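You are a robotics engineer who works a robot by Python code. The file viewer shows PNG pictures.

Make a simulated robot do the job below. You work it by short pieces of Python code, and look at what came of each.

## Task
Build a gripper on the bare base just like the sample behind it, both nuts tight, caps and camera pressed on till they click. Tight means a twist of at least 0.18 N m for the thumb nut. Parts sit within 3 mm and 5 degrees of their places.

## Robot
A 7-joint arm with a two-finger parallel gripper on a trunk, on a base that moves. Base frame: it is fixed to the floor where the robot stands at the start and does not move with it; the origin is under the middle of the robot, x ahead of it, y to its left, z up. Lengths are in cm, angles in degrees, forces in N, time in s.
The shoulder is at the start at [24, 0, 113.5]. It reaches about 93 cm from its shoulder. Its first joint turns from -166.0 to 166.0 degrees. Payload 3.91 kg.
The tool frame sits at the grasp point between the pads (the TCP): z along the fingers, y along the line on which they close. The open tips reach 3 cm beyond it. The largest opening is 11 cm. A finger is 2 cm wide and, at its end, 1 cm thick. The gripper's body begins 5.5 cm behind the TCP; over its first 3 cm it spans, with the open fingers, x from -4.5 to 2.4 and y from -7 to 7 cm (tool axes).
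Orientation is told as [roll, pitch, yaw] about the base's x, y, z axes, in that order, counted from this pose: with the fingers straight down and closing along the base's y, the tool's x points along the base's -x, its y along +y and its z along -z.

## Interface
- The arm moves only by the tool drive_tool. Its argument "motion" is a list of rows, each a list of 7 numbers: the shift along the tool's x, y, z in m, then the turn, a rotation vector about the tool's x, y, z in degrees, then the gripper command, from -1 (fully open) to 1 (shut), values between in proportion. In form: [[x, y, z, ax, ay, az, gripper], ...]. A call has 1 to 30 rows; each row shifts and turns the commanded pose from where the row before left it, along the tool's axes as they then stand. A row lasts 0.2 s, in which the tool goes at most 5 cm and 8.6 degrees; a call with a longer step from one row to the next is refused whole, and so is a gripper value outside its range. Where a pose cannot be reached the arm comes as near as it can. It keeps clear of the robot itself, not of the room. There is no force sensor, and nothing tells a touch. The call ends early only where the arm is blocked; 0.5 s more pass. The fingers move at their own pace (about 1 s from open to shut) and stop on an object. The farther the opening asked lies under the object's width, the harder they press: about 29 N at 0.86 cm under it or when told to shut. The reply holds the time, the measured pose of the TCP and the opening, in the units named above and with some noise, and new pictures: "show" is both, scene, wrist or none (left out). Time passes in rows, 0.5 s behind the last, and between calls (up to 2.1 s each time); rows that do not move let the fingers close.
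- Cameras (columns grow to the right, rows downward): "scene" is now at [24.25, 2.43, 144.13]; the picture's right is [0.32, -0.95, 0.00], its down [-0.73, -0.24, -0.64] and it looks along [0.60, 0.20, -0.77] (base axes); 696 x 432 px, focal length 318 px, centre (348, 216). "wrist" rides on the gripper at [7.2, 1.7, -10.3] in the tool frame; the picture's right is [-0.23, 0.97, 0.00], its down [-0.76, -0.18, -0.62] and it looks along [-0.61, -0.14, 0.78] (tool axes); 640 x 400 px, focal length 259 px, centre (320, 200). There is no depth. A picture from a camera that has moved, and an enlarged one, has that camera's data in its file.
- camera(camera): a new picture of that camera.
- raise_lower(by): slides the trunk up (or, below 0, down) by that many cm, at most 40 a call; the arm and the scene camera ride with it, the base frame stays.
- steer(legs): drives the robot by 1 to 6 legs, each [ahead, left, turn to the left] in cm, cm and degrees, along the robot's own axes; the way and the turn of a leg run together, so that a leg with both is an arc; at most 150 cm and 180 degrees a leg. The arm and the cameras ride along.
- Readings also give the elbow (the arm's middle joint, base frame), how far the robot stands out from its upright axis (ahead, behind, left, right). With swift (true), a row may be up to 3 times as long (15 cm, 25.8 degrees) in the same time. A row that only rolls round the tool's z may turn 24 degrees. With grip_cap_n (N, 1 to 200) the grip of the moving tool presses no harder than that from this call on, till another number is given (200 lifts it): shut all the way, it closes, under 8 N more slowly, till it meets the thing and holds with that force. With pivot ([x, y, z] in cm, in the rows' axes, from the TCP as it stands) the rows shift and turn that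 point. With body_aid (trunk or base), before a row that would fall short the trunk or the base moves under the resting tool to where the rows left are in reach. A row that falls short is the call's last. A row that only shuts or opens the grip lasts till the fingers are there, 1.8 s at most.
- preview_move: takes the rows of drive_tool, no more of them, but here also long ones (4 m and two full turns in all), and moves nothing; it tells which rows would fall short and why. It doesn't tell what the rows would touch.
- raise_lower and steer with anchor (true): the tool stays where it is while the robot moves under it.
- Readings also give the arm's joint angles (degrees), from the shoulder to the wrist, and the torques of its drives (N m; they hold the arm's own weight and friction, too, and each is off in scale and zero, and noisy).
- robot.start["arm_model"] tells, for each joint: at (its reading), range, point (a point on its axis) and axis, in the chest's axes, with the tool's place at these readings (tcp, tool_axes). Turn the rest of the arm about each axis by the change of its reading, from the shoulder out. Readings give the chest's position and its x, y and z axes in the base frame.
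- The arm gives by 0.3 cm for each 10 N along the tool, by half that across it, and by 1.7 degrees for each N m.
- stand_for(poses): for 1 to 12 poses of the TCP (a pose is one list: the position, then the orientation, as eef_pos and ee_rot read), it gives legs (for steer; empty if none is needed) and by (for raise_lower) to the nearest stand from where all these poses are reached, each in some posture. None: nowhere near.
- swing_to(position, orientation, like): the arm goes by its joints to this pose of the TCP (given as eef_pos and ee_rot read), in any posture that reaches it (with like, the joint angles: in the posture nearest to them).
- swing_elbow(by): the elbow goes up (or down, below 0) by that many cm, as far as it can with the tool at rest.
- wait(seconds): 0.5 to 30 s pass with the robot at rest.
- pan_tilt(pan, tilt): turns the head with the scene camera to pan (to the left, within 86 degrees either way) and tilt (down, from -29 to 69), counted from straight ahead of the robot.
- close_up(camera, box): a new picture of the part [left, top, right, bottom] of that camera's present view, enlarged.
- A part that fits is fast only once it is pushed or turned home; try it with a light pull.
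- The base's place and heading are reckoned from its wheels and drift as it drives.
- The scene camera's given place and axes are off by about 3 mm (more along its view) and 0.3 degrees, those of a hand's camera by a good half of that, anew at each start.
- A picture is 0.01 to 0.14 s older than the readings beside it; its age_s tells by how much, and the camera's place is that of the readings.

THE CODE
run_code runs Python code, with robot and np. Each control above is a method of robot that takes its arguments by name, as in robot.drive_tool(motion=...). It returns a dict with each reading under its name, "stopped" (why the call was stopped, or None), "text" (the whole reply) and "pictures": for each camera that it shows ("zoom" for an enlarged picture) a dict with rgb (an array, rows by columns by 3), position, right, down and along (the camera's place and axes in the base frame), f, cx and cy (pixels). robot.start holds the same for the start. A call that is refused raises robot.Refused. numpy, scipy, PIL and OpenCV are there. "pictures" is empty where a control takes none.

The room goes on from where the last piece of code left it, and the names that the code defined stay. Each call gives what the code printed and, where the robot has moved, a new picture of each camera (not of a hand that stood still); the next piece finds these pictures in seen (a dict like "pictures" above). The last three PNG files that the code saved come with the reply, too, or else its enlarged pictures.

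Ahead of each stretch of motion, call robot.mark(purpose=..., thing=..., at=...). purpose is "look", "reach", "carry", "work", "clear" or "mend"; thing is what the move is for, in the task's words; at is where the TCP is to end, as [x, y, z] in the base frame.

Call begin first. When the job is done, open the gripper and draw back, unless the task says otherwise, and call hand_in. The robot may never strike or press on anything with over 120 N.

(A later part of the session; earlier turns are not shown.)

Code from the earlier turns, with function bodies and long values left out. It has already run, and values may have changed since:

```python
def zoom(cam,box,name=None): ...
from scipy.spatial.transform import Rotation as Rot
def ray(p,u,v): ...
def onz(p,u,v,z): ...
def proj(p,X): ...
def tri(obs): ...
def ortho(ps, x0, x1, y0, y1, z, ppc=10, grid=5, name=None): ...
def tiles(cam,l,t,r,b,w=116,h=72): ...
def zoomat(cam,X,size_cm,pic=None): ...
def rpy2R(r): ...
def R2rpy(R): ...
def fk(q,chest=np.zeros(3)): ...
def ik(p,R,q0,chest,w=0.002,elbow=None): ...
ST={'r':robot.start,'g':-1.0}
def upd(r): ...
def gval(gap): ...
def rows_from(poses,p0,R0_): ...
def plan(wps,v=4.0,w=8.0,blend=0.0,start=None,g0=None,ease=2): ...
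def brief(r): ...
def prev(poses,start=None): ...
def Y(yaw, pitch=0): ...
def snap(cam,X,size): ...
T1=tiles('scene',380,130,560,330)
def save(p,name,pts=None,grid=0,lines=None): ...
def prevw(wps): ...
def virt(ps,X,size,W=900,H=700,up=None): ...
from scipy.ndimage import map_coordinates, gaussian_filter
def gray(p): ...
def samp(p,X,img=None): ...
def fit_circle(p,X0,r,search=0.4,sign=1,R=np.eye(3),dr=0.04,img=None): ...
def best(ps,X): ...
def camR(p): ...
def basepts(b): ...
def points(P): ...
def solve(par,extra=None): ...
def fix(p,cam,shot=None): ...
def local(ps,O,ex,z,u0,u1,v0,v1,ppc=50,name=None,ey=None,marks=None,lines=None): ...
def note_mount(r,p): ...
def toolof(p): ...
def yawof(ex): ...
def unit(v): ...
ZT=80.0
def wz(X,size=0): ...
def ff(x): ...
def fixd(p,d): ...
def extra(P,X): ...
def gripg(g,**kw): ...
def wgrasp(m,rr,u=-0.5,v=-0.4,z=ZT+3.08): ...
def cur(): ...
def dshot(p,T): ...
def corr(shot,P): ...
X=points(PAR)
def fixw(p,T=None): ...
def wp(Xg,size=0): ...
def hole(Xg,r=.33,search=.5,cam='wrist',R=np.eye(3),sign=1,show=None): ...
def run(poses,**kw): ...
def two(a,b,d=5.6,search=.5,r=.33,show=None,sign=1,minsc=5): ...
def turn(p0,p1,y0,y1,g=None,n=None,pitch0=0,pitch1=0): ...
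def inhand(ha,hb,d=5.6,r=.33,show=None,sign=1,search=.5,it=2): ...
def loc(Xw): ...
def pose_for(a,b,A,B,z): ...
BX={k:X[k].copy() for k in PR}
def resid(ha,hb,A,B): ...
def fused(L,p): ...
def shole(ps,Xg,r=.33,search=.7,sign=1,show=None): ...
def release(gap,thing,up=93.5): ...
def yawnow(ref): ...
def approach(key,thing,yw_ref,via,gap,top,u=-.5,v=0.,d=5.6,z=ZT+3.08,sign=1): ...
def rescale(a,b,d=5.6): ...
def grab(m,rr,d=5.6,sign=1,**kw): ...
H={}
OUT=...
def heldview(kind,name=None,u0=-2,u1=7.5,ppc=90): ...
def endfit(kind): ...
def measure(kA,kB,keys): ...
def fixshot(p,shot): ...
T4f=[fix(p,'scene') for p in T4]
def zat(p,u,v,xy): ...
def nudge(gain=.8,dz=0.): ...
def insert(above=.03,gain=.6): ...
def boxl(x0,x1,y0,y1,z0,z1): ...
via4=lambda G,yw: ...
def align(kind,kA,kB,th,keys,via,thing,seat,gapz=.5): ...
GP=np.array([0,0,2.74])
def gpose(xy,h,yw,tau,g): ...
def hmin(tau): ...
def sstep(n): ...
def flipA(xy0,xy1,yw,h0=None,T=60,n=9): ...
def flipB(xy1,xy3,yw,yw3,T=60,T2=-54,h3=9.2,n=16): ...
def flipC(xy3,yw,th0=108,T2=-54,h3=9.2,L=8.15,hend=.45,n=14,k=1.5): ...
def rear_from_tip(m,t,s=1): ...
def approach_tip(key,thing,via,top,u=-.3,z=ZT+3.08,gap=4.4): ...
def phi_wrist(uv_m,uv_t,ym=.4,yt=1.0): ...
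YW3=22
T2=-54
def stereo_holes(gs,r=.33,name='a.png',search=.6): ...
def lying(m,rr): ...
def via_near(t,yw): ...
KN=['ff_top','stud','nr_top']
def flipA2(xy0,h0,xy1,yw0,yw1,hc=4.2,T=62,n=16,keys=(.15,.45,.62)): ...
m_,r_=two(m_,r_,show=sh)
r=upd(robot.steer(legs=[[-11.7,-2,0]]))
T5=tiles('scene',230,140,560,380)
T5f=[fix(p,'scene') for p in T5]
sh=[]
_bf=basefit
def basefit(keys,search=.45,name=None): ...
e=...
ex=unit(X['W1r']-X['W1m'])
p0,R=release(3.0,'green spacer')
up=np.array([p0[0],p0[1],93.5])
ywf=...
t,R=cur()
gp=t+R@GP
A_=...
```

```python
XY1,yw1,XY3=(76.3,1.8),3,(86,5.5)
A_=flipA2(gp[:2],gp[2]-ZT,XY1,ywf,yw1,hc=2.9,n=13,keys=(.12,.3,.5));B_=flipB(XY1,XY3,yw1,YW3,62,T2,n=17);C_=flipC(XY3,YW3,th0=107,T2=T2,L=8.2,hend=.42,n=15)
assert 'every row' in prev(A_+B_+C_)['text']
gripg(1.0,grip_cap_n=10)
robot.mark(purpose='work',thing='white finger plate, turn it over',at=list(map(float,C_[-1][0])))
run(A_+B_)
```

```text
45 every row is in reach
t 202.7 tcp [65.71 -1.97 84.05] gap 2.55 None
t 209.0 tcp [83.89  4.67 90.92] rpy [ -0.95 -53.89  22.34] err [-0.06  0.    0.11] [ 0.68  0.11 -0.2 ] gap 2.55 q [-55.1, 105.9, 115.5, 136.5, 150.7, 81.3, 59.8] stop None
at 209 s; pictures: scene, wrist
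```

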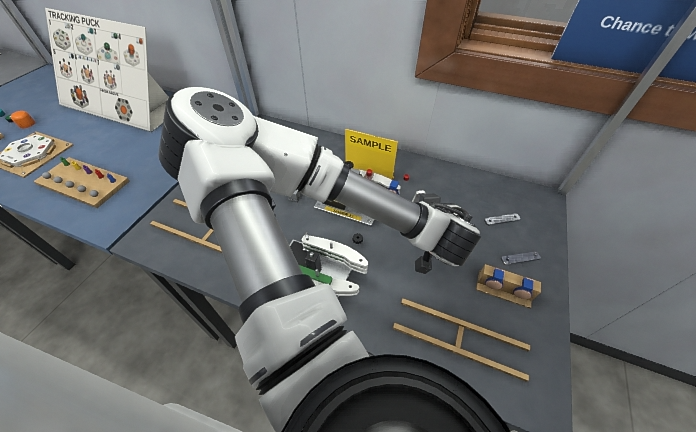

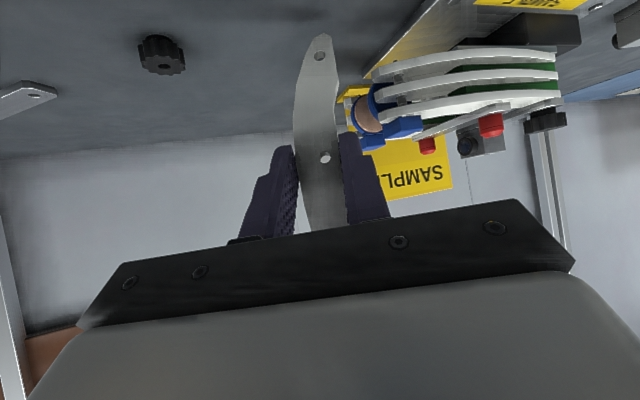

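```python
NUTs=fixw(zoom('wrist',[110,22,217,89]));SAMs=fixw(zoom('wrist',[345,20,585,170]));save(NUTs,'b.png');save(SAMs,'c.png')
run(C_)
t,R=ST['T'];m_,r_,dl=lying(t+R@np.array([.42,.39,2.5]),t+R@np.array([6.02,.39,2.5]))
H.update(a=loc(m_),b=loc(r_),d=5.6);heldview('Wn','a.png');
```

```text
t 212.5 tcp [77.88  2.18 83.11] rpy [ 0.32 -0.19 22.22] err [ 0.06 -0.02 -0.05] [-0.33 -0.19 -0.22] gap 2.55 q [-57.1, 97.1, 108.8, 119.9, 93.4, 70.6, 95.7] stop None
lift at the grip 0.0 tilt 0.0 [0.481 0.384 2.511] [6.081 0.401 2.492]
at 212 s; pictures: scene, wrist, b.png, c.png, a.png
```

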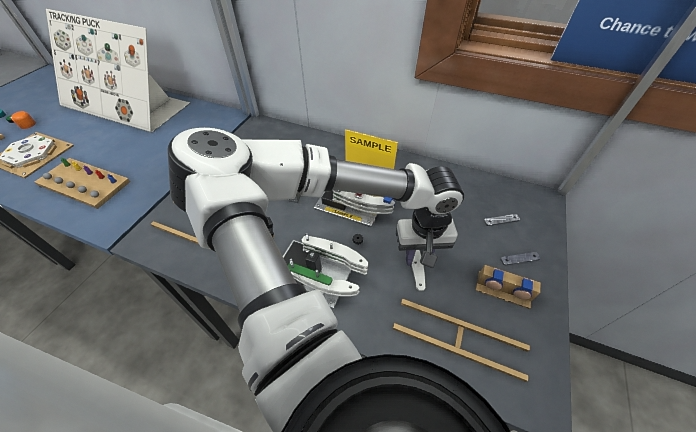

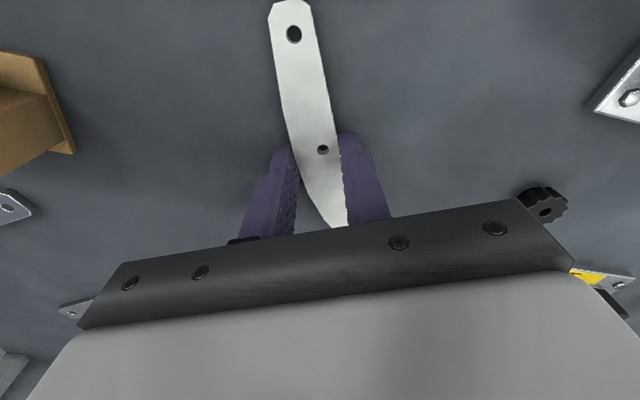

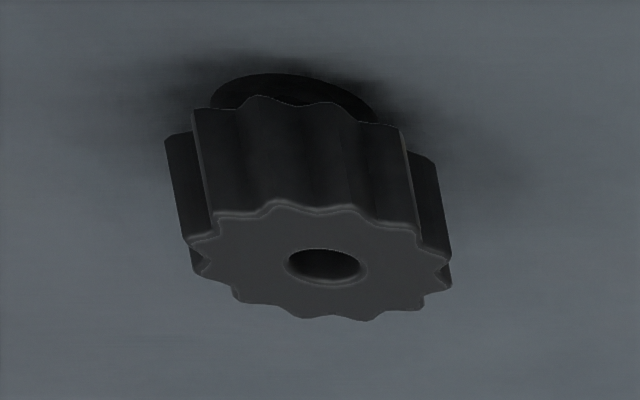

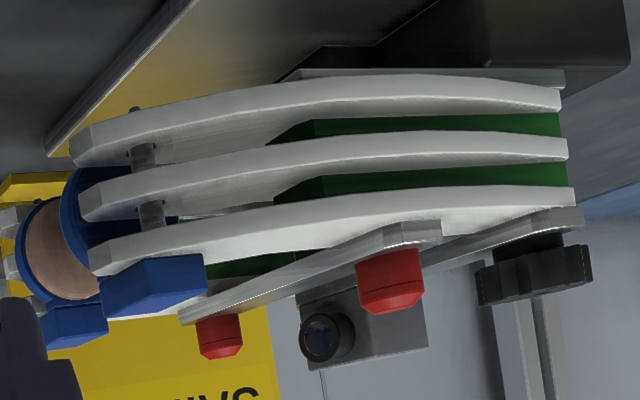

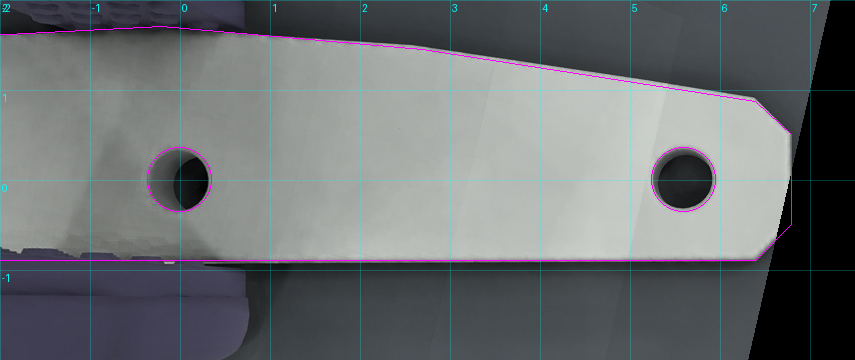

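```python
gripg(1.0,grip_cap_n=200)
sh=[];a,b=inhand([.48,.39,2.5],[6.08,.39,2.5],show=sh,search=.3);H['a'],H['b']=rescale(a,b);H['d']=5.6;print(H['a'],H['b'])
p0,R=cur()
e=align('Wn','nf_top','nr_top',.6,KN,via_near,'white finger plate, near side, top layer',86.8)
if e<.09: insert();print(endfit('Wn'))
```

```text
t 213.1 tcp [77.88  2.2  83.11] gap 2.52 None
in hand [0.485 0.385 2.5  ] [6.085 0.402 2.5  ] len 5.6 13.2 20.1
[0.485 0.385 2.5  ] [6.085 0.403 2.5  ]
t 220.9 tcp [63.61 20.08 93.11] rpy [ -0.35   0.03 -93.36] err [0.08 0.05 0.05] [0.35 0.03 0.05] gap 2.51 q [-102.0, 106.1, 96.2, 137.9, 83.4, 74.3, -120.7] stop None
outline [-0.015  0.03 ] [0.   0.03]
base offset [ 0.084 -0.006  0.   ] 6.2
residual [-0.018  0.056  1.697] [-0.013  0.055  1.15 ]
t 222.3 tcp [63.53 20.   89.9 ] rpy [  0.12   0.21 -93.43] err [-0.08 -0.05 -0.03] [-0.3   0.19  0.1 ] gap 2.51 q [-100.7, 103.0, 101.6, 138.0, 90.0, 72.7, -122.5] stop None
[-0.015  0.045]
at 222 s; pictures: scene, wrist, b.png, a.png, c.png
```

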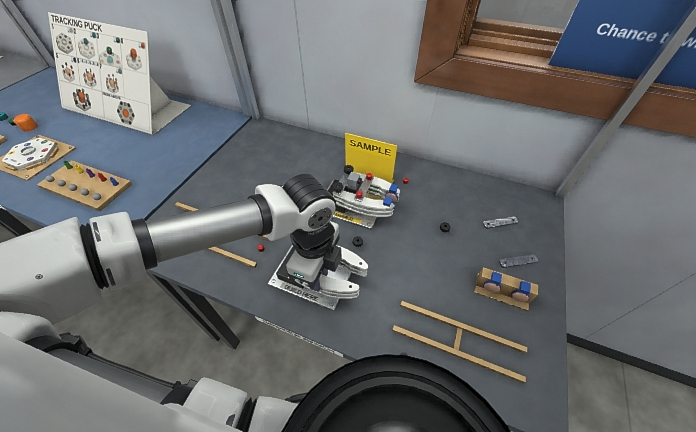

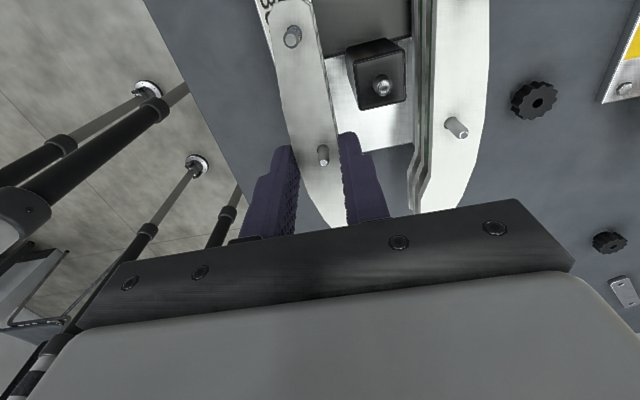

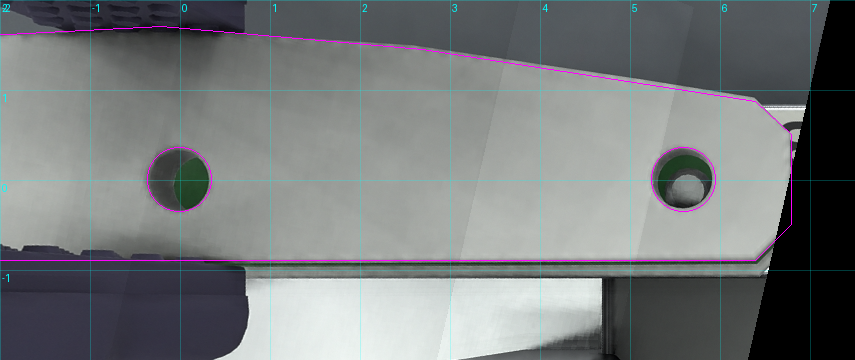

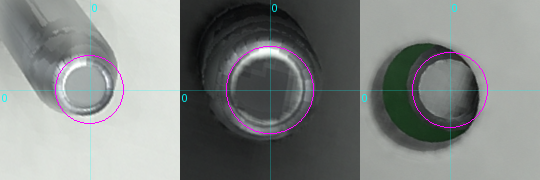

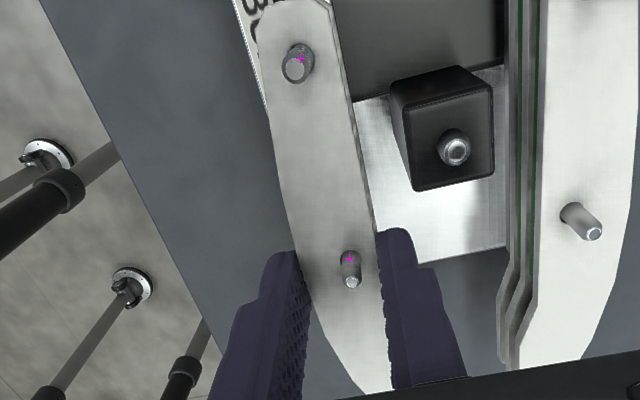

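```python
T6=tiles('scene',330,140,560,320);T6f=[fix(p,'scene') for p in T6]
sh=[]
for k,(a,b) in {'S1':((95.2,-12.9),(98.6,-18.8)),'S2':((84.7,-17.2),(88,-23.2))}.items():
    X[k+'m']=shole(T6f,(*a,80.6),sign=0,show=sh);X[k+'r']=shole(T6f,(*b,80.6),sign=0,show=sh);print(k,X[k+'m'],X[k+'r'],np.linalg.norm(X[k+'m']-X[k+'r']))
a=local(T6f,X['S1m'],X['S1r']-X['S1m'],0,-2,9,-2,2,80);b=local(T6f,X['S2m'],X['S2r']-X['S2m'],0,-2,9,-2,2,80);save(np.vstack([a,b]),'a.png')
Vp1=virt(T6f,(78,-17,84),15,1000,700);save(Vp1,'b.png',grid=100)
T1f=[fixshot(p,'s0') for p in T1]
for p in T1f:p['position']=p['position']+[0,0,.25]
Vp0=virt(T1f,(78,-17,84),15,1000,700);save(Vp0,'c.png',grid=100)
```

```text
S1 [ 95.183 -12.888  80.6  ] [ 98.553 -18.806  80.6  ] 6.81023667805393
S2 [ 84.694 -17.218  80.6  ] [ 87.93 -23.2   80.6 ] 6.80153832681336
at 222 s; pictures: a.png, b.png, c.png
```

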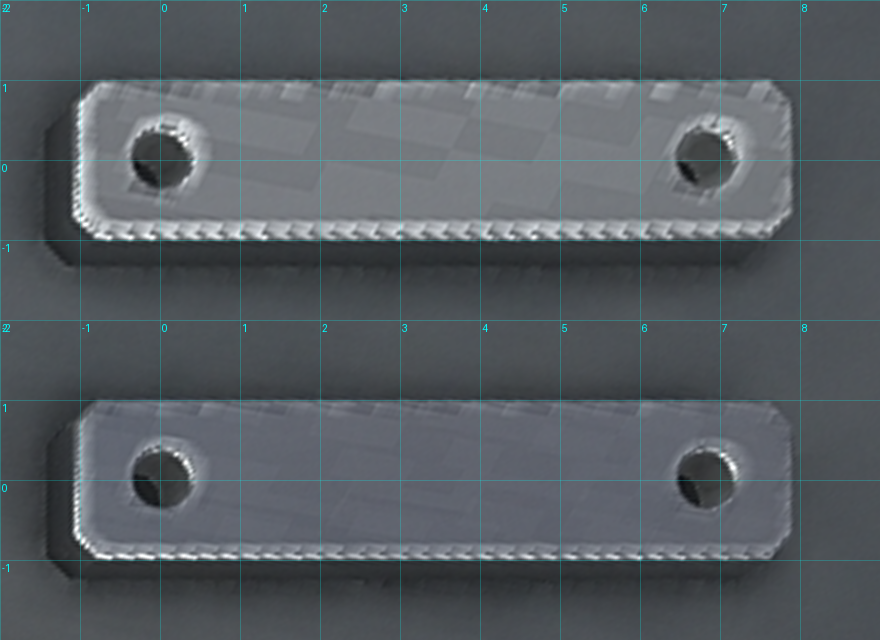

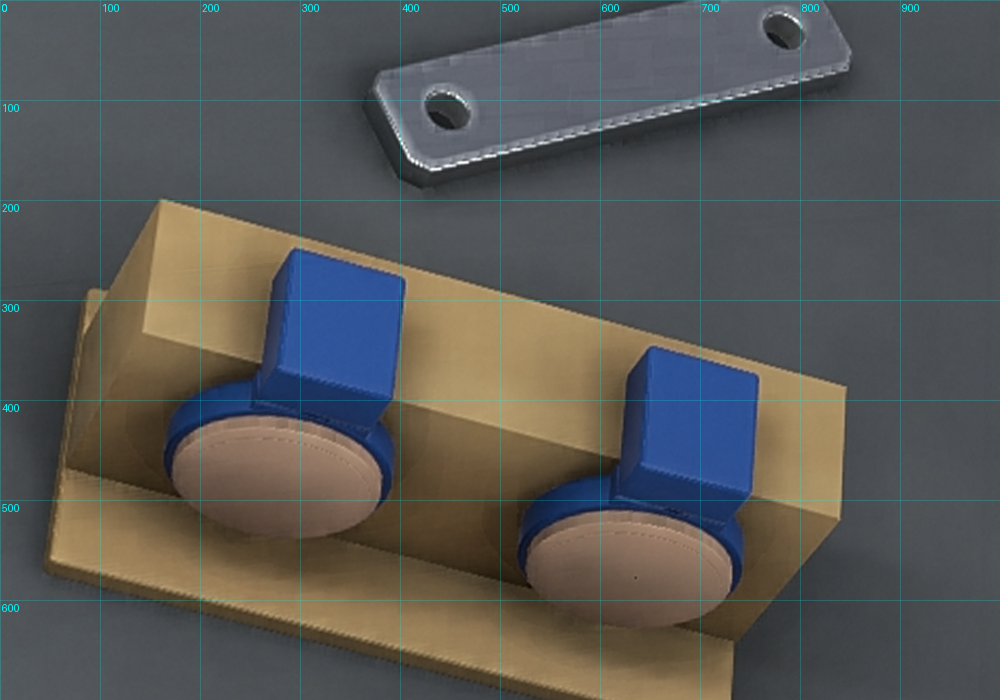

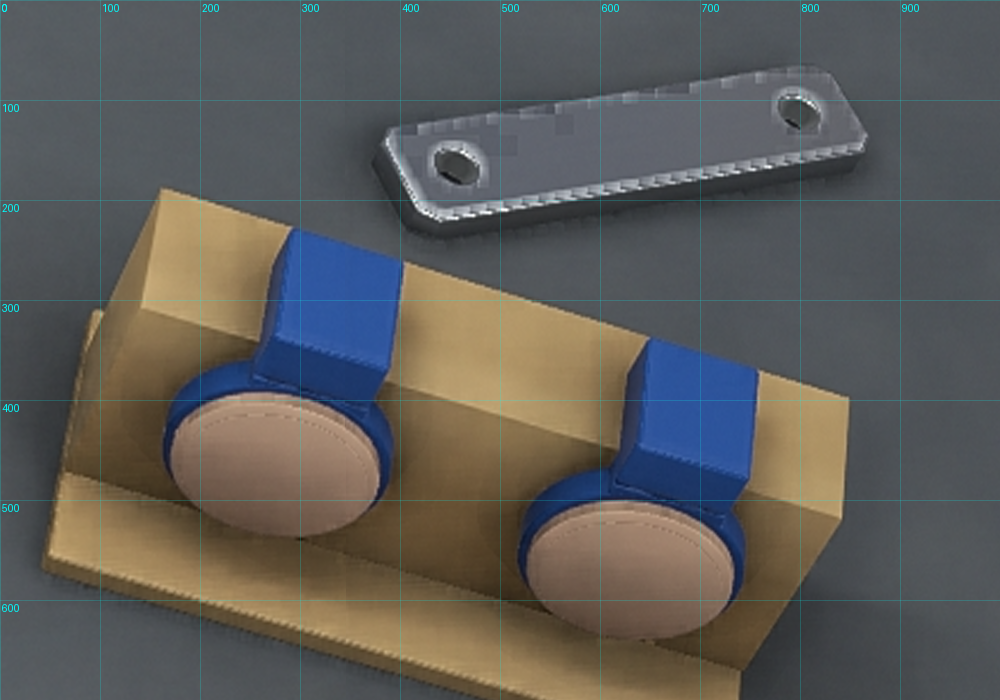

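```python
OUT['S']=[(-1.1,-.7),(-.8,-1),(7.6,-1),(7.9,-.7),(7.9,.7),(7.6,1),(-.8,1),(-1.1,.7),(-1.1,-.7)]
def fit_outline(kind,m,rr,d,top,u0,u1,search=.4):
    """fit a flat part's outline (between u0 and u1) in the wrist picture: returns both holes"""
    t,R=ST['T'];n=-R[:,2] if top is None else np.array([0,0,1.]);ex=unit(rr-m);ey=unit(np.cross(n,ex));O=np.array(OUT[kind]);P=[];N=[]
    for a,b in zip(O[:-1],O[1:]):
        L=np.linalg.norm(b-a)
        for s in np.arange(.04,L,.08):
            q=a+(b-a)*s/L
            if u0<=q[0]<=u1:P.append(q);N.append([(b-a)[1]/L,-(b-a)[0]/L])
    P=np.array(P);N=np.array(N);p=wp(m+ex*(u0+u1)/2,(u1-u0)*1.9);ch=gaussian_filter(p['rgb'].astype(float).mean(2),.8)
    def score(x):
        c,s=np.cos(x[2]),np.sin(x[2]);M=np.array([[c,s],[-s,c]]);c0=np.array([d/2,0])
        W=lambda q:m+((q-c0)@M+c0+x[:2])@np.array([ex,ey])
        return (np.abs(samp(p,W(P+N*.03),ch)-samp(p,W(P-N*.03),ch))**.5).mean(),W
    x=np.zeros(3)
    for s,a in((search,.04),(search/5,.01),(search/20,.003)):
        cs=[x+[i,j,k] for i in np.linspace(-s,s,13) for j in np.linspace(-s,s,13) for k in np.linspace(-a,a,7)]
        x=cs[int(np.argmax([score(c)[0] for c in cs]))]
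    W=score(x)[1];return W(np.array([0.,0])),W(np.array([d,0.]))
def barview(m,rr,name):
    ex=unit(rr-m);ps=[wp(m+ex*u,5) for u in(0,2.5,5,7)]+[wp(m+ex*3,22)]
    local(ps,m,ex,0,-1.6,8.4,-1.8,1.8,100,name,marks=[(0,0,.37),(6.8,0,.37)],lines=[OUT['S']])
def to_bar(key,via):
    m,rr=X[key+'m'].copy(),X[key+'r'].copy();m[2]=rr[2]=80.55
    G,yw=wgrasp(m,rr,1.0,0,83.1);yw%=360
    robot.mark(purpose='reach',thing='steel cross bar',at=list(map(float,G)))
    run(plan(via(G,yw)+[(G+[0,0,4],Y(yw),gval(3.8),2.5)],w=8.3,blend=.8))
    sh=[];a,s1=hole(m,.36,.5,sign=0,show=sh);b,s2=hole(rr,.36,.5,sign=0,show=sh);print(a-m,b-rr,np.linalg.norm(a-b),s1,s2);save(np.hstack(sh),'b.png');barview(a,b,'a.png');return a,b
p0,R=release(4.0,'white finger plate')
up=np.array([p0[0],p0[1],93.5])
m_,r_=to_bar('S1',lambda G,yw:[(up,R,None,3)]+turn(up,[80,3,94],266,185,gval(3.8))+[(G+[-1,1,8],Y(yw+4))])
```

```text
t 223.1 tcp [63.53 19.98 89.9 ] gap 3.99 None
t 228.2 tcp [ 95.77 -13.76  87.23] rpy [  0.03   0.38 119.79] err [0.09 0.   0.13] [-0.03  0.38 -0.12] gap 3.82 q [-22.6, 90.3, 99.3, 75.5, 87.2, 80.7, 7.6] stop None
[-0.046 -0.108  0.   ] [-0.046 -0.108  0.   ] 6.810236678053932 21.2 16.3
at 228 s; pictures: scene, wrist, b.png, a.png
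```

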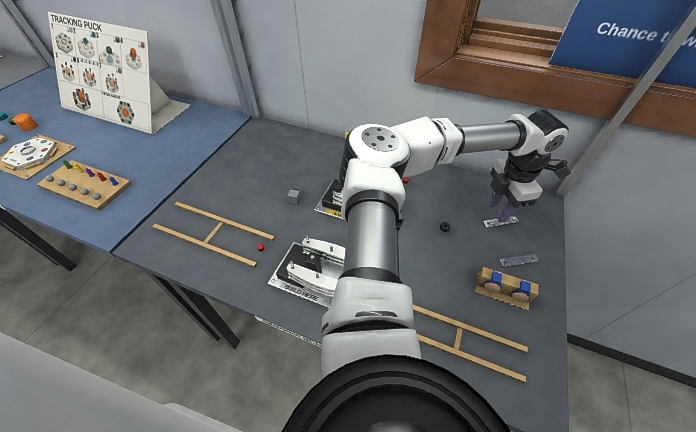

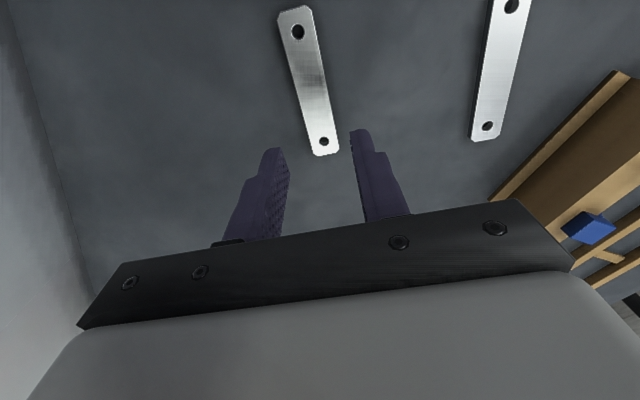

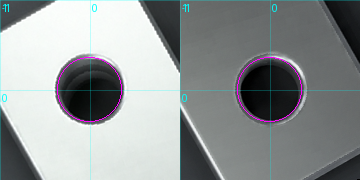

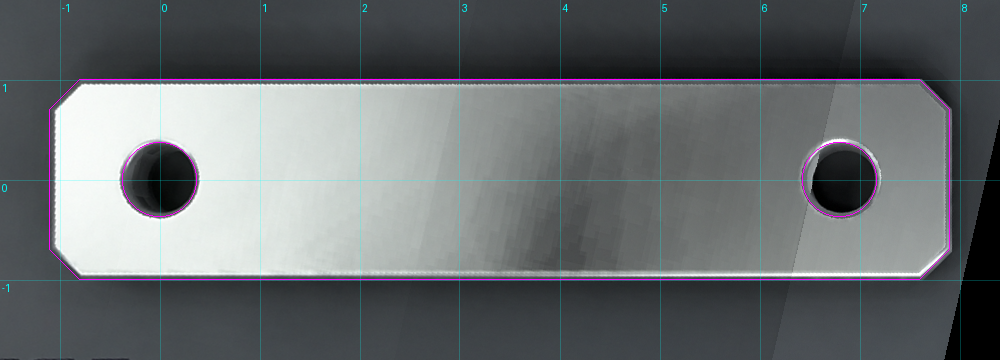

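```python
def take_bar(m,rr):
    G,yw=wgrasp(m,rr,1.0,0,83.1)
    run(plan([(G+[0,0,1.8],Y(yw)),(G,Y(yw),None,1.5)],v=2.5,ease=1.5))
    sh=[];m,rr=two(m,rr,6.8,r=.36,sign=0,show=sh);a,b=loc(m),loc(rr);print(a,b)
    assert abs(a[1])<.4 and abs(b[1])<.5
    a[2]=b[2]=(a[2]+b[2])/2;gripg(1.0)
    a,b=inhand(a,b,r=.36,show=sh,sign=0,search=.3);H['a'],H['b']=rescale(a,b,6.8);H['d']=6.8;print('held',H['a'],H['b']);save(np.hstack(sh),'b.png');heldview('S','a.png',-1.6,8.4)
take_bar(m_,r_)
```

```text
t 229.3 tcp [ 95.54 -13.89  83.04] rpy [ -0.1   -0.19 119.93] err [-0.09 -0.02 -0.06] [ 0.1  -0.19 -0.26] gap 3.82 q [-21.5, 87.2, 101.9, 73.9, 89.5, 78.0, 7.5] stop None
holes [ 95.07 -12.96  80.55] [ 98.46 -18.9   80.55] moved [-0.07  0.03  0.  ] [-0.05  0.02  0.  ] len 6.835 19.3 16.1
[-1.031 -0.042  2.492] [ 5.804 -0.021  2.469]
t 230.1 tcp [ 95.54 -13.87  83.04] gap 1.92 None
in hand [-1.006  0.01   2.481] [5.832 0.004 2.481] len 6.837 19.9 15.9
held [-0.974  0.017  2.431] [5.837 0.011 2.431]
at 230 s; pictures: scene, wrist, b.png, a.png
```

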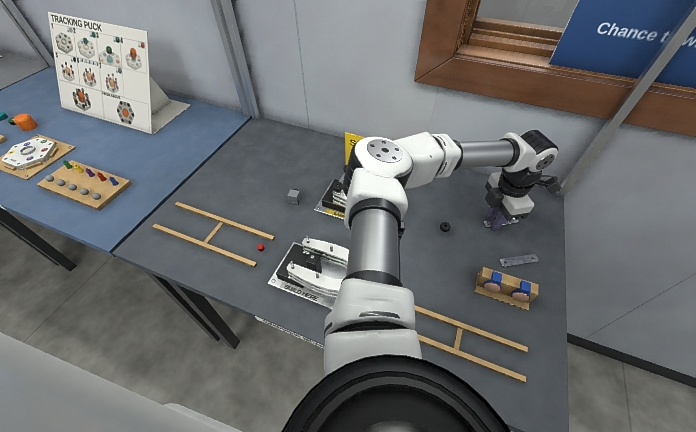

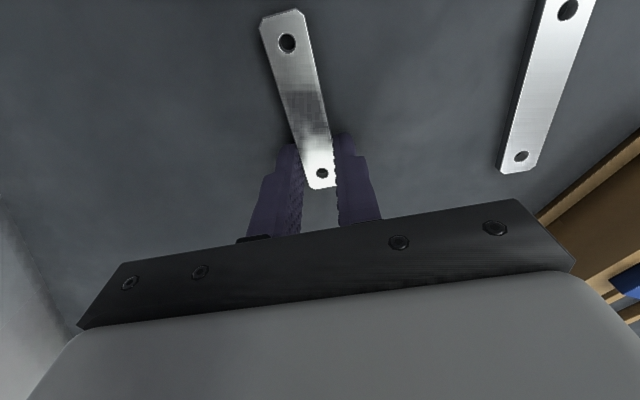

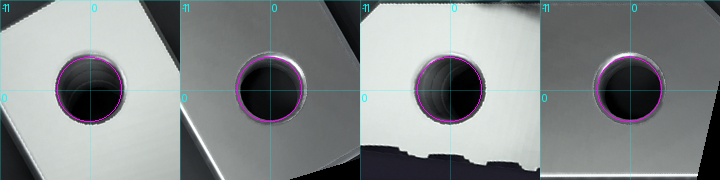

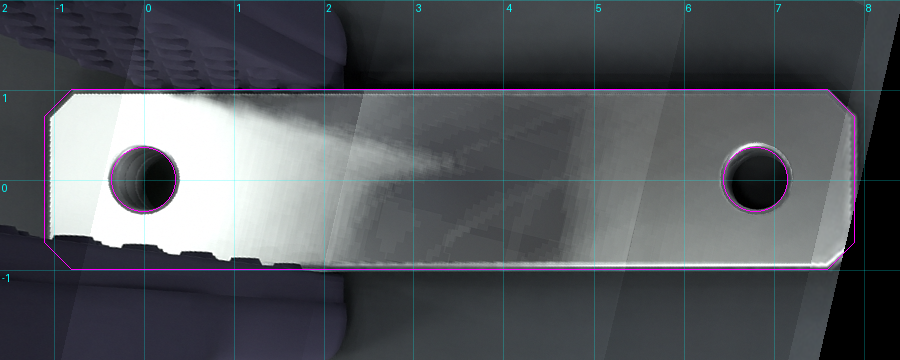

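```python
def basefit(keys,search=.4,name=None):
    w=fixw(ST['w']);ks=[]
    for k in keys:
        u,v=proj(w,BX[k])
        if 12<u<628 and 12<v<388: ks.append(k)
    print('using',ks);return _bf(ks,search)
p0,R=cur()
e=align('S','nr_top','fr_top',.6,['stud','nf_top','ff_top','fr_top'],lambda t,yw:[(p0+[0,0,3],R,None,2.5),((90,-8,92),Y(130)),((76,10,95),Y(160))],'steel cross bar, rear',87.4)
```

```text
t 234.0 tcp [65.52 26.23 93.18] rpy [  0.13  -0.14 175.93] err [0.27 0.19 0.19] [-0.13 -0.14  0.52] gap 1.92 q [-104.0, 100.2, 94.3, 128.3, 84.4, 80.4, -19.3] stop None
outline [0.015 0.03 ] [ 0.03  -0.015]
using ['stud', 'nf_top', 'fr_top']
base offset [ 0.097 -0.074  0.   ] 5.7
residual [0.164 0.272 1.295] [0.171 0.209 1.278]
t 234.6 tcp [65.41 26.09 92.85] rpy [  0.18  -0.2  176.47] err [ 0.02  0.06 -0.03] [-0.13 -0.14 -0.22] gap 1.92 q [-104.0, 100.0, 94.8, 128.6, 84.9, 80.2, -20.2] stop None
using ['stud', 'nf_top', 'fr_top']
base offset [ 0.074 -0.046  0.   ] 7.4
residual [0.076 0.091 0.962] [0.087 0.091 0.939]
t 234.8 tcp [65.42 26.08 92.89] rpy [  0.2   -0.13 176.43] err [0.07 0.06 0.04] [-0.13 -0.05  0.03] gap 1.92 q [-104.0, 100.0, 94.7, 128.6, 84.8, 80.2, -20.2] stop None
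using ['stud', 'nf_top', 'fr_top']
base offset [ 0.086 -0.054  0.   ] 7.1
residual [0.07  0.087 0.999] [0.08  0.083 0.983]
at 235 s; pictures: scene, wrist, b.png, a.png
```

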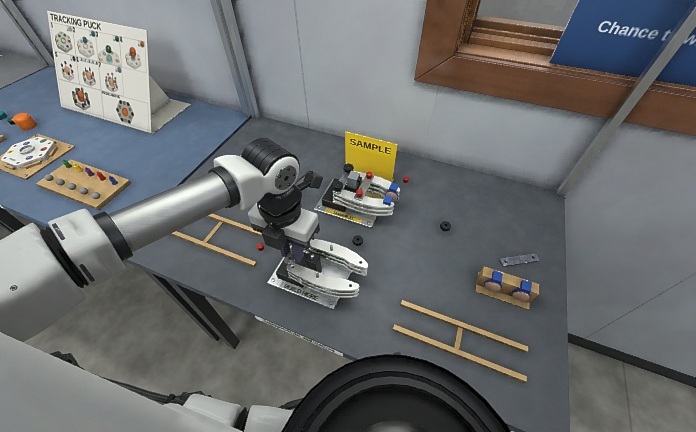

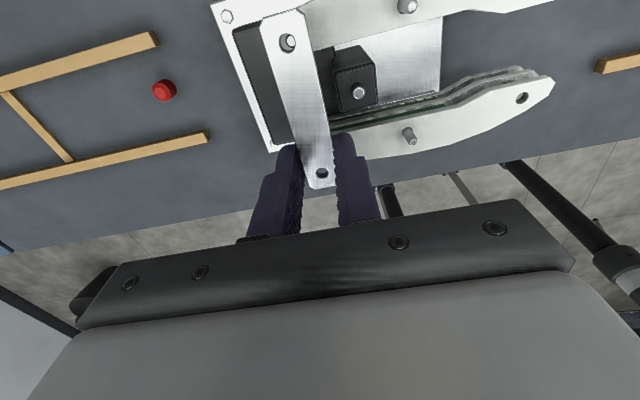

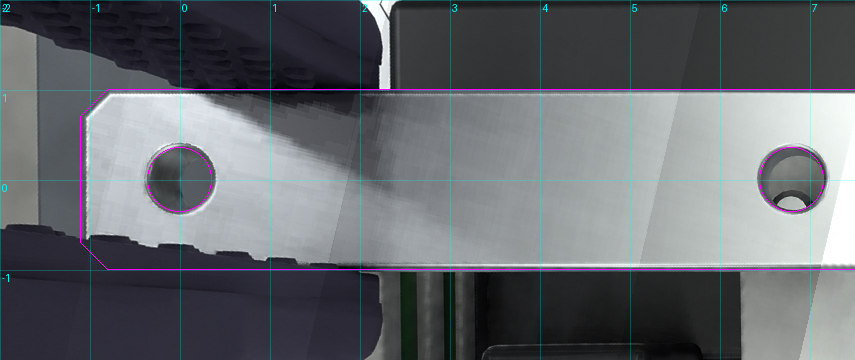

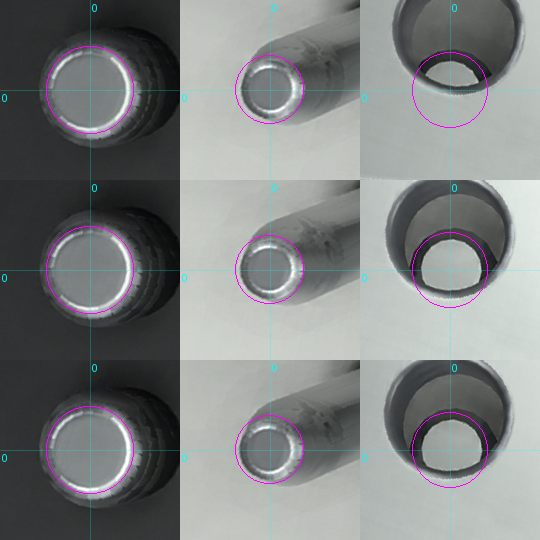

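```python
insert(above=.04,gain=.4);print(endfit('S'))
```

```text
t 236.0 tcp [65.32 26.02 90.41] rpy [ -0.47   0.04 176.39] err [-0.06 -0.02 -0.06] [0.57 0.11 0.05] gap 1.92 q [-103.6, 98.6, 98.2, 129.2, 88.9, 78.3, -21.3] stop None
[-0.06  -0.015]
at 236 s; pictures: scene, wrist, c.png
```

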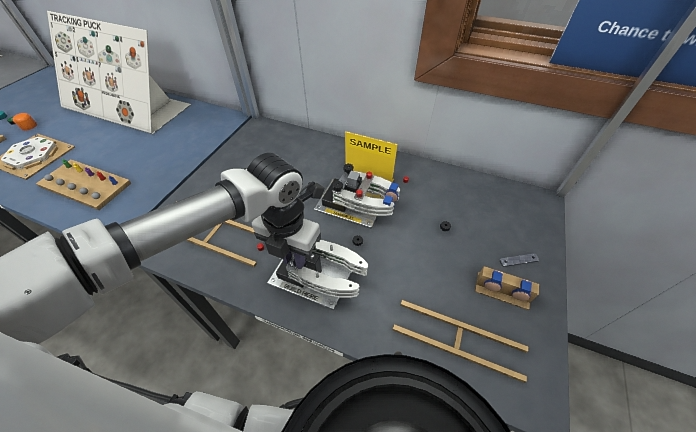

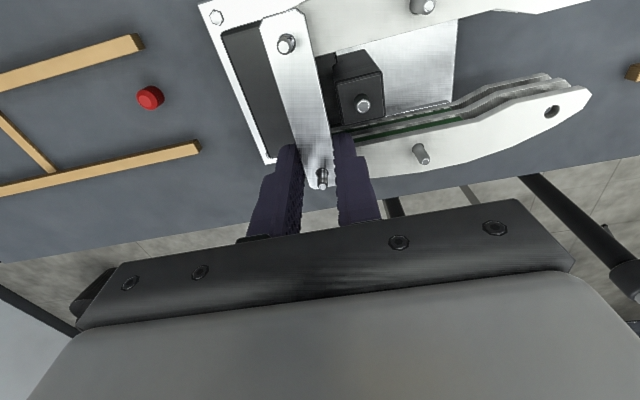

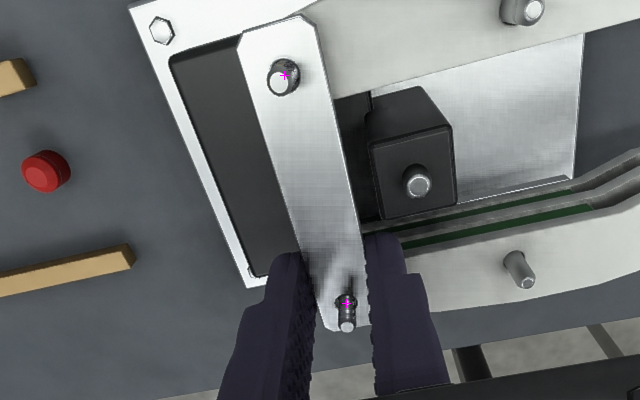

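```python
for k in BX:BX[k]=BX[k]+[.06,-.03,0]
p0,R=release(2.8,'steel cross bar')
up=np.array([p0[0],p0[1],94.])
m_,r_=to_bar('S2',lambda G,yw:[(up,R,None,3),((76,5,94),Y(150),gval(3.8)),(G+[-.5,1,9],Y(yw+3))])
take_bar(m_,r_)
```

```text
t 236.8 tcp [65.31 26.03 90.42] gap 2.84 None
t 240.8 tcp [ 85.24 -18.16  87.15] rpy [  0.21  -0.08 118.55] err [ 0.07 -0.06  0.05] [-0.21 -0.08 -0.14] gap 3.83 q [-25.6, 92.3, 100.3, 97.4, 88.8, 79.5, -9.9] stop None
[-0.025 -0.092  0.   ] [-0.013 -0.104  0.   ] 6.818481828416384 19.9 16.5
t 242.1 tcp [ 85.16 -18.17  83.14] rpy [ -0.31   0.08 118.44] err [0.02 0.01 0.04] [0.31 0.08 0.01] gap 3.83 q [-24.9, 89.5, 103.7, 96.5, 92.4, 76.4, -10.4] stop None
holes [ 84.64 -17.26  80.55] [ 87.88 -23.26  80.55] moved [-0.03  0.05  0.  ] [-0.04  0.05  0.  ] len 6.82 19.5 16.2
[-1.058  0.032  2.589] [5.761 0.046 2.598]
t 242.8 tcp [ 85.16 -18.17  83.13] gap 1.93 None
in hand [-1.063  0.007  2.593] [5.764 0.031 2.593] len 6.827 19.5 14.6
held [-1.04   0.012  2.557] [5.768 0.036 2.557]
at 243 s; pictures: scene, wrist, b.png, a.png
```

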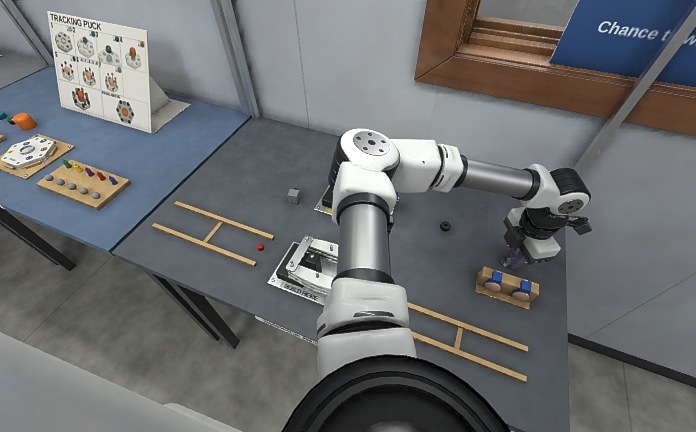

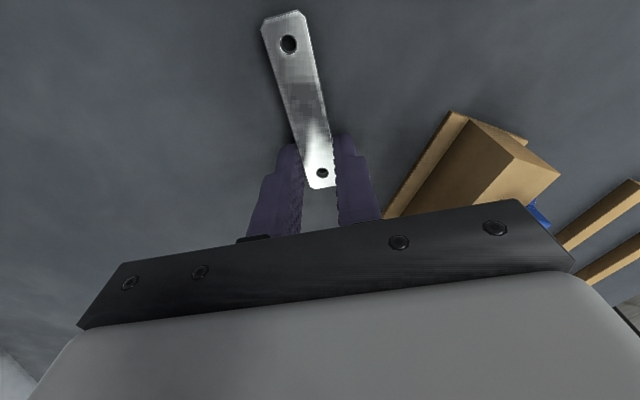

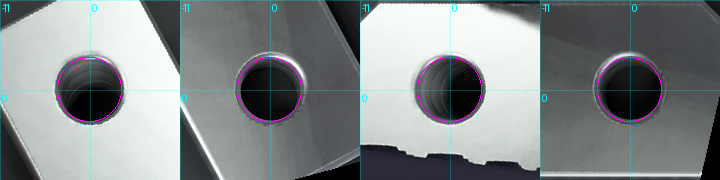

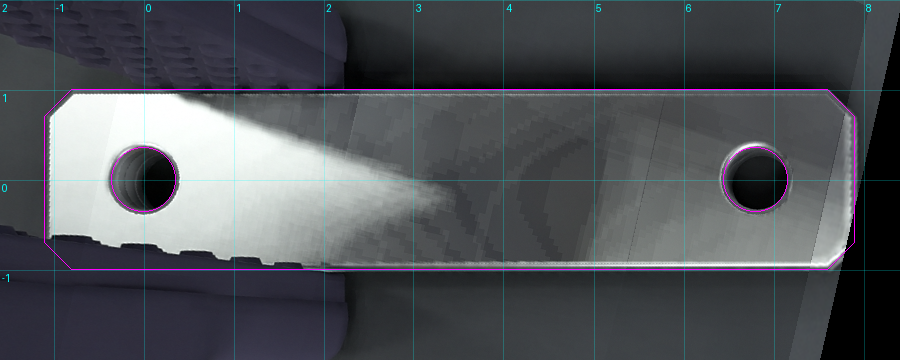

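```python
p0,R=cur()
e=align('S','nf_top','ff_top',.6,['stud','fr_top','nr_top','ff_top'],lambda t,yw:[(p0+[0,0,5],R,None,2.5),((83,-12,93),Y(128)),((73,8,94.5),Y(160))],'steel cross bar, front',87.4)
if e<.11: insert(above=.04);print(endfit('S'))
```

```text
t 246.7 tcp [65.07 20.56 92.55] rpy [  0.28  -0.11 176.71] err [ 0.03  0.14 -0.01] [-0.28 -0.11 -0.01] gap 1.93 q [-100.5, 99.9, 94.7, 135.2, 86.0, 79.6, -30.5] stop None
outline [0.    0.015] [-0.03 -0.03]
using ['stud', 'fr_top', 'nr_top', 'ff_top']
base offset [0.014 0.046 0.   ] 7.4
residual [0.006 0.086 1.091] [0.014 0.087 1.079]
t 248.0 tcp [65.07 20.44 90.54] rpy [  0.35  -0.13 176.66] err [ 0.02 -0.06 -0.06] [-0.21 -0.07  0.05] gap 1.93 q [-99.8, 98.6, 97.9, 135.1, 89.1, 78.2, -31.1] stop None
[-0.03 -0.03]
at 248 s; pictures: scene, wrist, b.png, a.png, c.png
```

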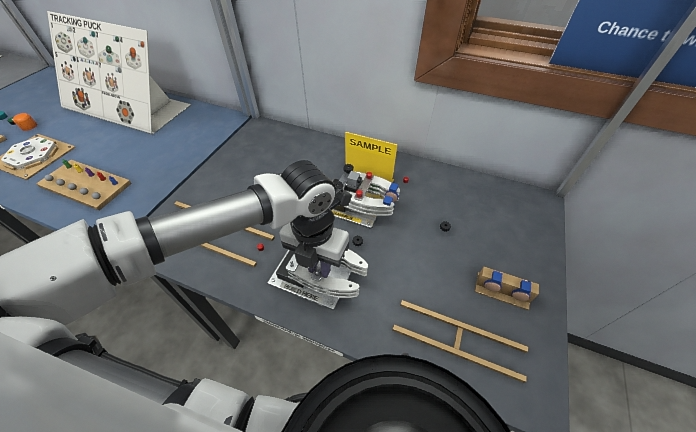

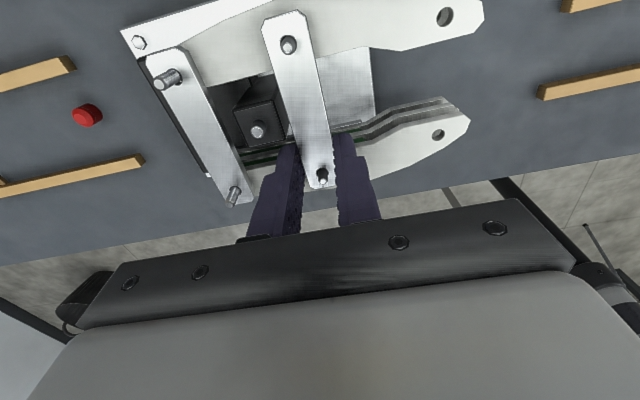

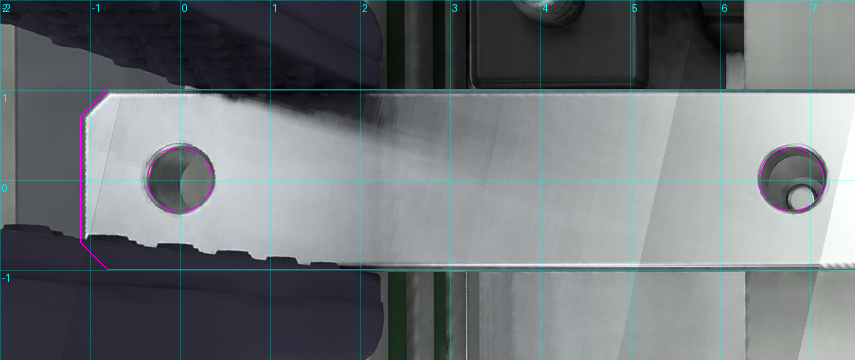

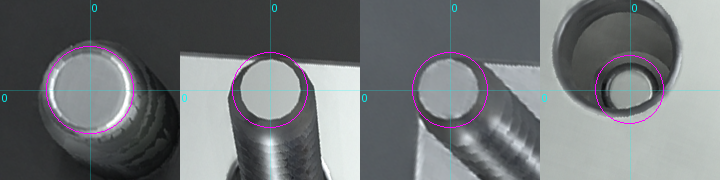

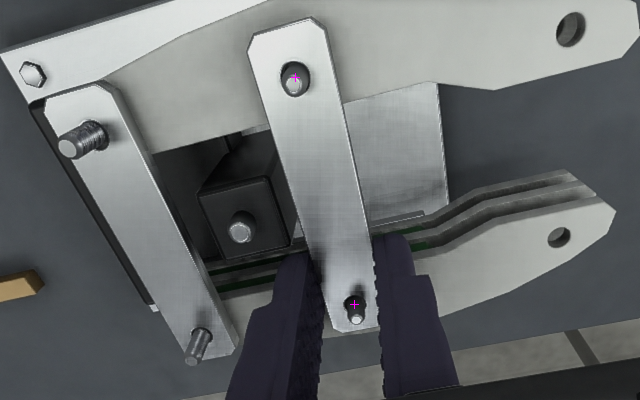

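```python
PC={}
for k,(a,b) in {'A':([(295,247),(406,278),(393,399),(279,366)],[(294,228),(404,261),(390,369),(276,333)]),'B':([(652,346),(759,374),(752,493),(641,463)],[(650,338),(759,370),(749,480),(637,447)])}.items():
    P=np.array([tri([(Vp1,*u),(Vp0,*v)])[0] for u,v in zip(a,b)]);print(k,P,np.linalg.norm(P-np.roll(P,1,0),axis=1));PC[k]=a
print(tri([(Vp1,162,200),(Vp0,163,188)]),tri([(Vp1,846,387),(Vp0,849,397)]))
cur();sh=[]
U=Rot.from_euler('z',-3.5,degrees=True).as_matrix()
for k,s in(('n',1),('f',-1)):
    g=BX[k+'f_top']+U@[s*.6,-6.8,0];g[2]=87.4;c,sc=hole(g,.35,.4,show=sh);BX[k+'t']=c;print(k,c,c-g,sc)
save(np.hstack(sh),'a.png')
```

```text
A [[ 78.017 -13.276  85.46 ]
 [ 77.81  -14.949  85.586]
 [ 75.703 -14.828  85.565]
 [ 75.886 -13.106  85.515]] [2.139 1.691 2.11  1.732]
B [[ 77.601 -18.841  85.521]
 [ 77.537 -20.578  85.498]
 [ 75.563 -20.517  85.289]
 [ 75.741 -18.794  85.194]] [1.89  1.738 1.986 1.735]
(array([ 78.929, -11.461,  84.608]), [0.002, 0.002]) (array([ 78.229, -22.375,  84.656]), [0.003, 0.003])
n [64.237 13.616 87.4  ] [ 0.053 -0.023  0.   ] 16.0
f [69.817 13.285 87.4  ] [ 0.043 -0.013  0.   ] 18.9
at 248 s; pictures: a.png
```

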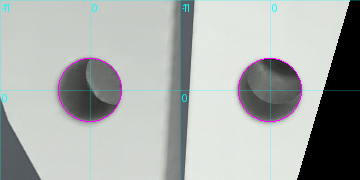

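```python
p0,R=release(2.8,'steel cross bar')
up=np.array([p0[0],p0[1],93.5])
cA=np.mean([onz(Vp1,*u,85.7) for u in PC['A']],0);cB=np.mean([onz(Vp1,*u,85.7) for u in PC['B']],0);print(cA,cB)
G=cA+U@[.2,0,0];G[2]=87.8
robot.mark(purpose='reach',thing='blue finger pad',at=list(map(float,G)))
run(plan([(up,R,None,3),((72,2,94),Y(176.5),gval(3.6)),(G+[0,0,5.5],Y(176.5)),(G+[0,0,3.5],Y(176.5),None,2)],blend=.8))
Wp1=wp(cA,0);save(Wp1,'a.png',grid=100)
save(fixw(zoom('wrist',[200,30,520,230])),'b.png')
```

```text
t 248.7 tcp [65.08 20.45 90.53] gap 2.84 None
[ 76.737 -13.982  85.7  ] [ 76.395 -19.554  85.7  ]
t 252.0 tcp [ 76.98 -13.93  91.23] rpy [ -0.33   0.17 176.64] err [ 0.04  0.07 -0.07] [ 0.33  0.17 -0.14] gap 3.63 q [-36.2, 99.1, 98.2, 117.8, 85.9, 78.9, -77.1] stop None
at 252 s; pictures: scene, wrist, a.png, b.png
```

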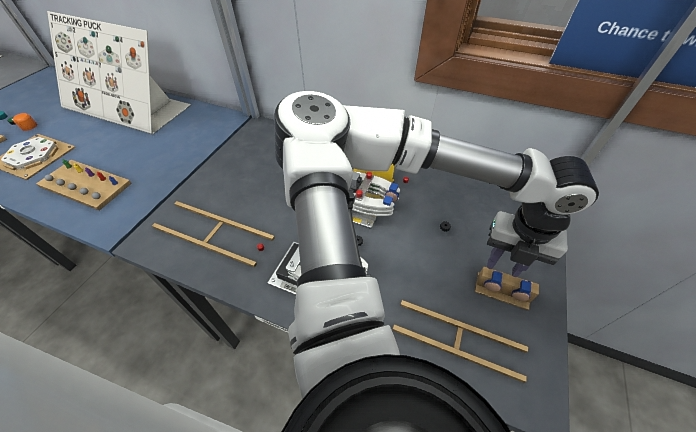

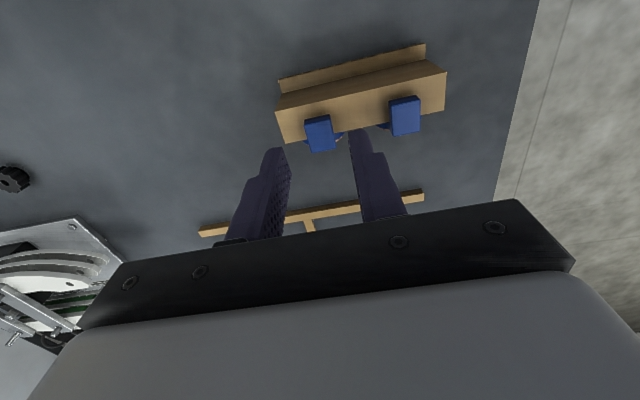

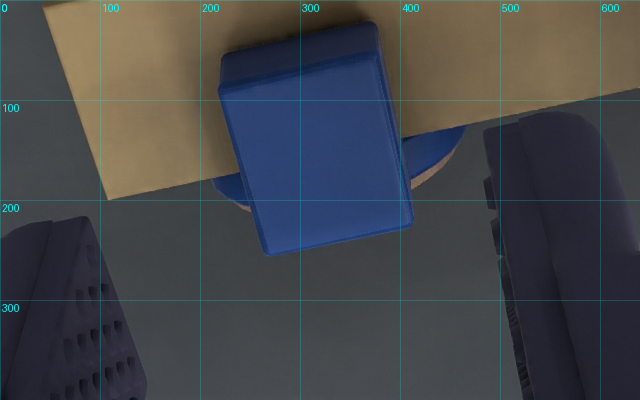

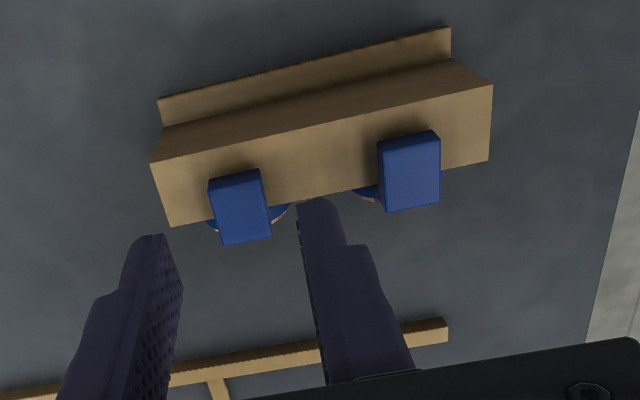

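```python
wc=[(218,88),(378,49),(413,227),(265,257)]
P=[tri([(Vp1,*u),(Wp1,*v)]) for u,v in zip(PC['A'],wc)]
for x in P:print(x)
P=np.array([x[0] for x in P]);print(np.linalg.norm(P-np.roll(P,1,0),axis=1),P.mean(0))
print('holder',tri([(Vp1,162,200),(Wp1,43,8)]),tri([(Vp1,142,332),(Wp1,108,200)]))
print('head bottom',zat(Wp1,222,53,P[0]),zat(Wp1,376,21,P[1]))
d=(P[0]+P[1]-P[2]-P[3]);print(yawof(d))
```

```text
(array([ 77.925, -13.198,  85.608]), [0.033, 0.033])
(array([ 77.842, -14.946,  85.548]), [0.016, 0.016])
(array([ 75.712, -14.798,  85.555]), [0.024, 0.024])
(array([ 75.839, -13.055,  85.593]), [0.022, 0.022])
[2.091 1.752 2.134 1.748] [ 76.83  -13.999  85.576]
holder (array([ 78.963, -11.436,  84.586]), [0.035, 0.035]) (array([ 76.595, -11.275,  84.59 ]), [0.02, 0.02])
head bottom 84.61620520206866 84.71322554985271
176.057610329765
at 252 s; pictures: none, as the robot has not moved
```

```python
cA=P.mean(0);G=cA+U@[.3,0,0];G[2]=87.76
run(plan([(G+[0,0,1.5],Y(176.3)),(G,Y(176.3),None,1.2)],v=2,ease=1.5))
def padview(name,ztool=None,z=None):
    t,R=ST['T'];O=t+R@np.array([0,0,ztool]) if z is None else np.array([t[0],t[1],z])
    return local([wp(O,0),wp(O,10)],O,R[:,0],0,-2.2,2.2,-1.8,1.8,150,name,ey=-R[:,1])
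im=padview(None,z=85.6);save(im,'a.png')
```

```text
t 253.1 tcp [ 77.13 -14.03  87.65] rpy [ -0.13  -0.32 176.13] err [ 0.   -0.02 -0.11] [ 0.13 -0.32  0.18] gap 3.63 q [-35.4, 95.5, 101.8, 116.5, 90.0, 77.2, -76.6] stop None
at 253 s; pictures: scene, wrist, a.png
```

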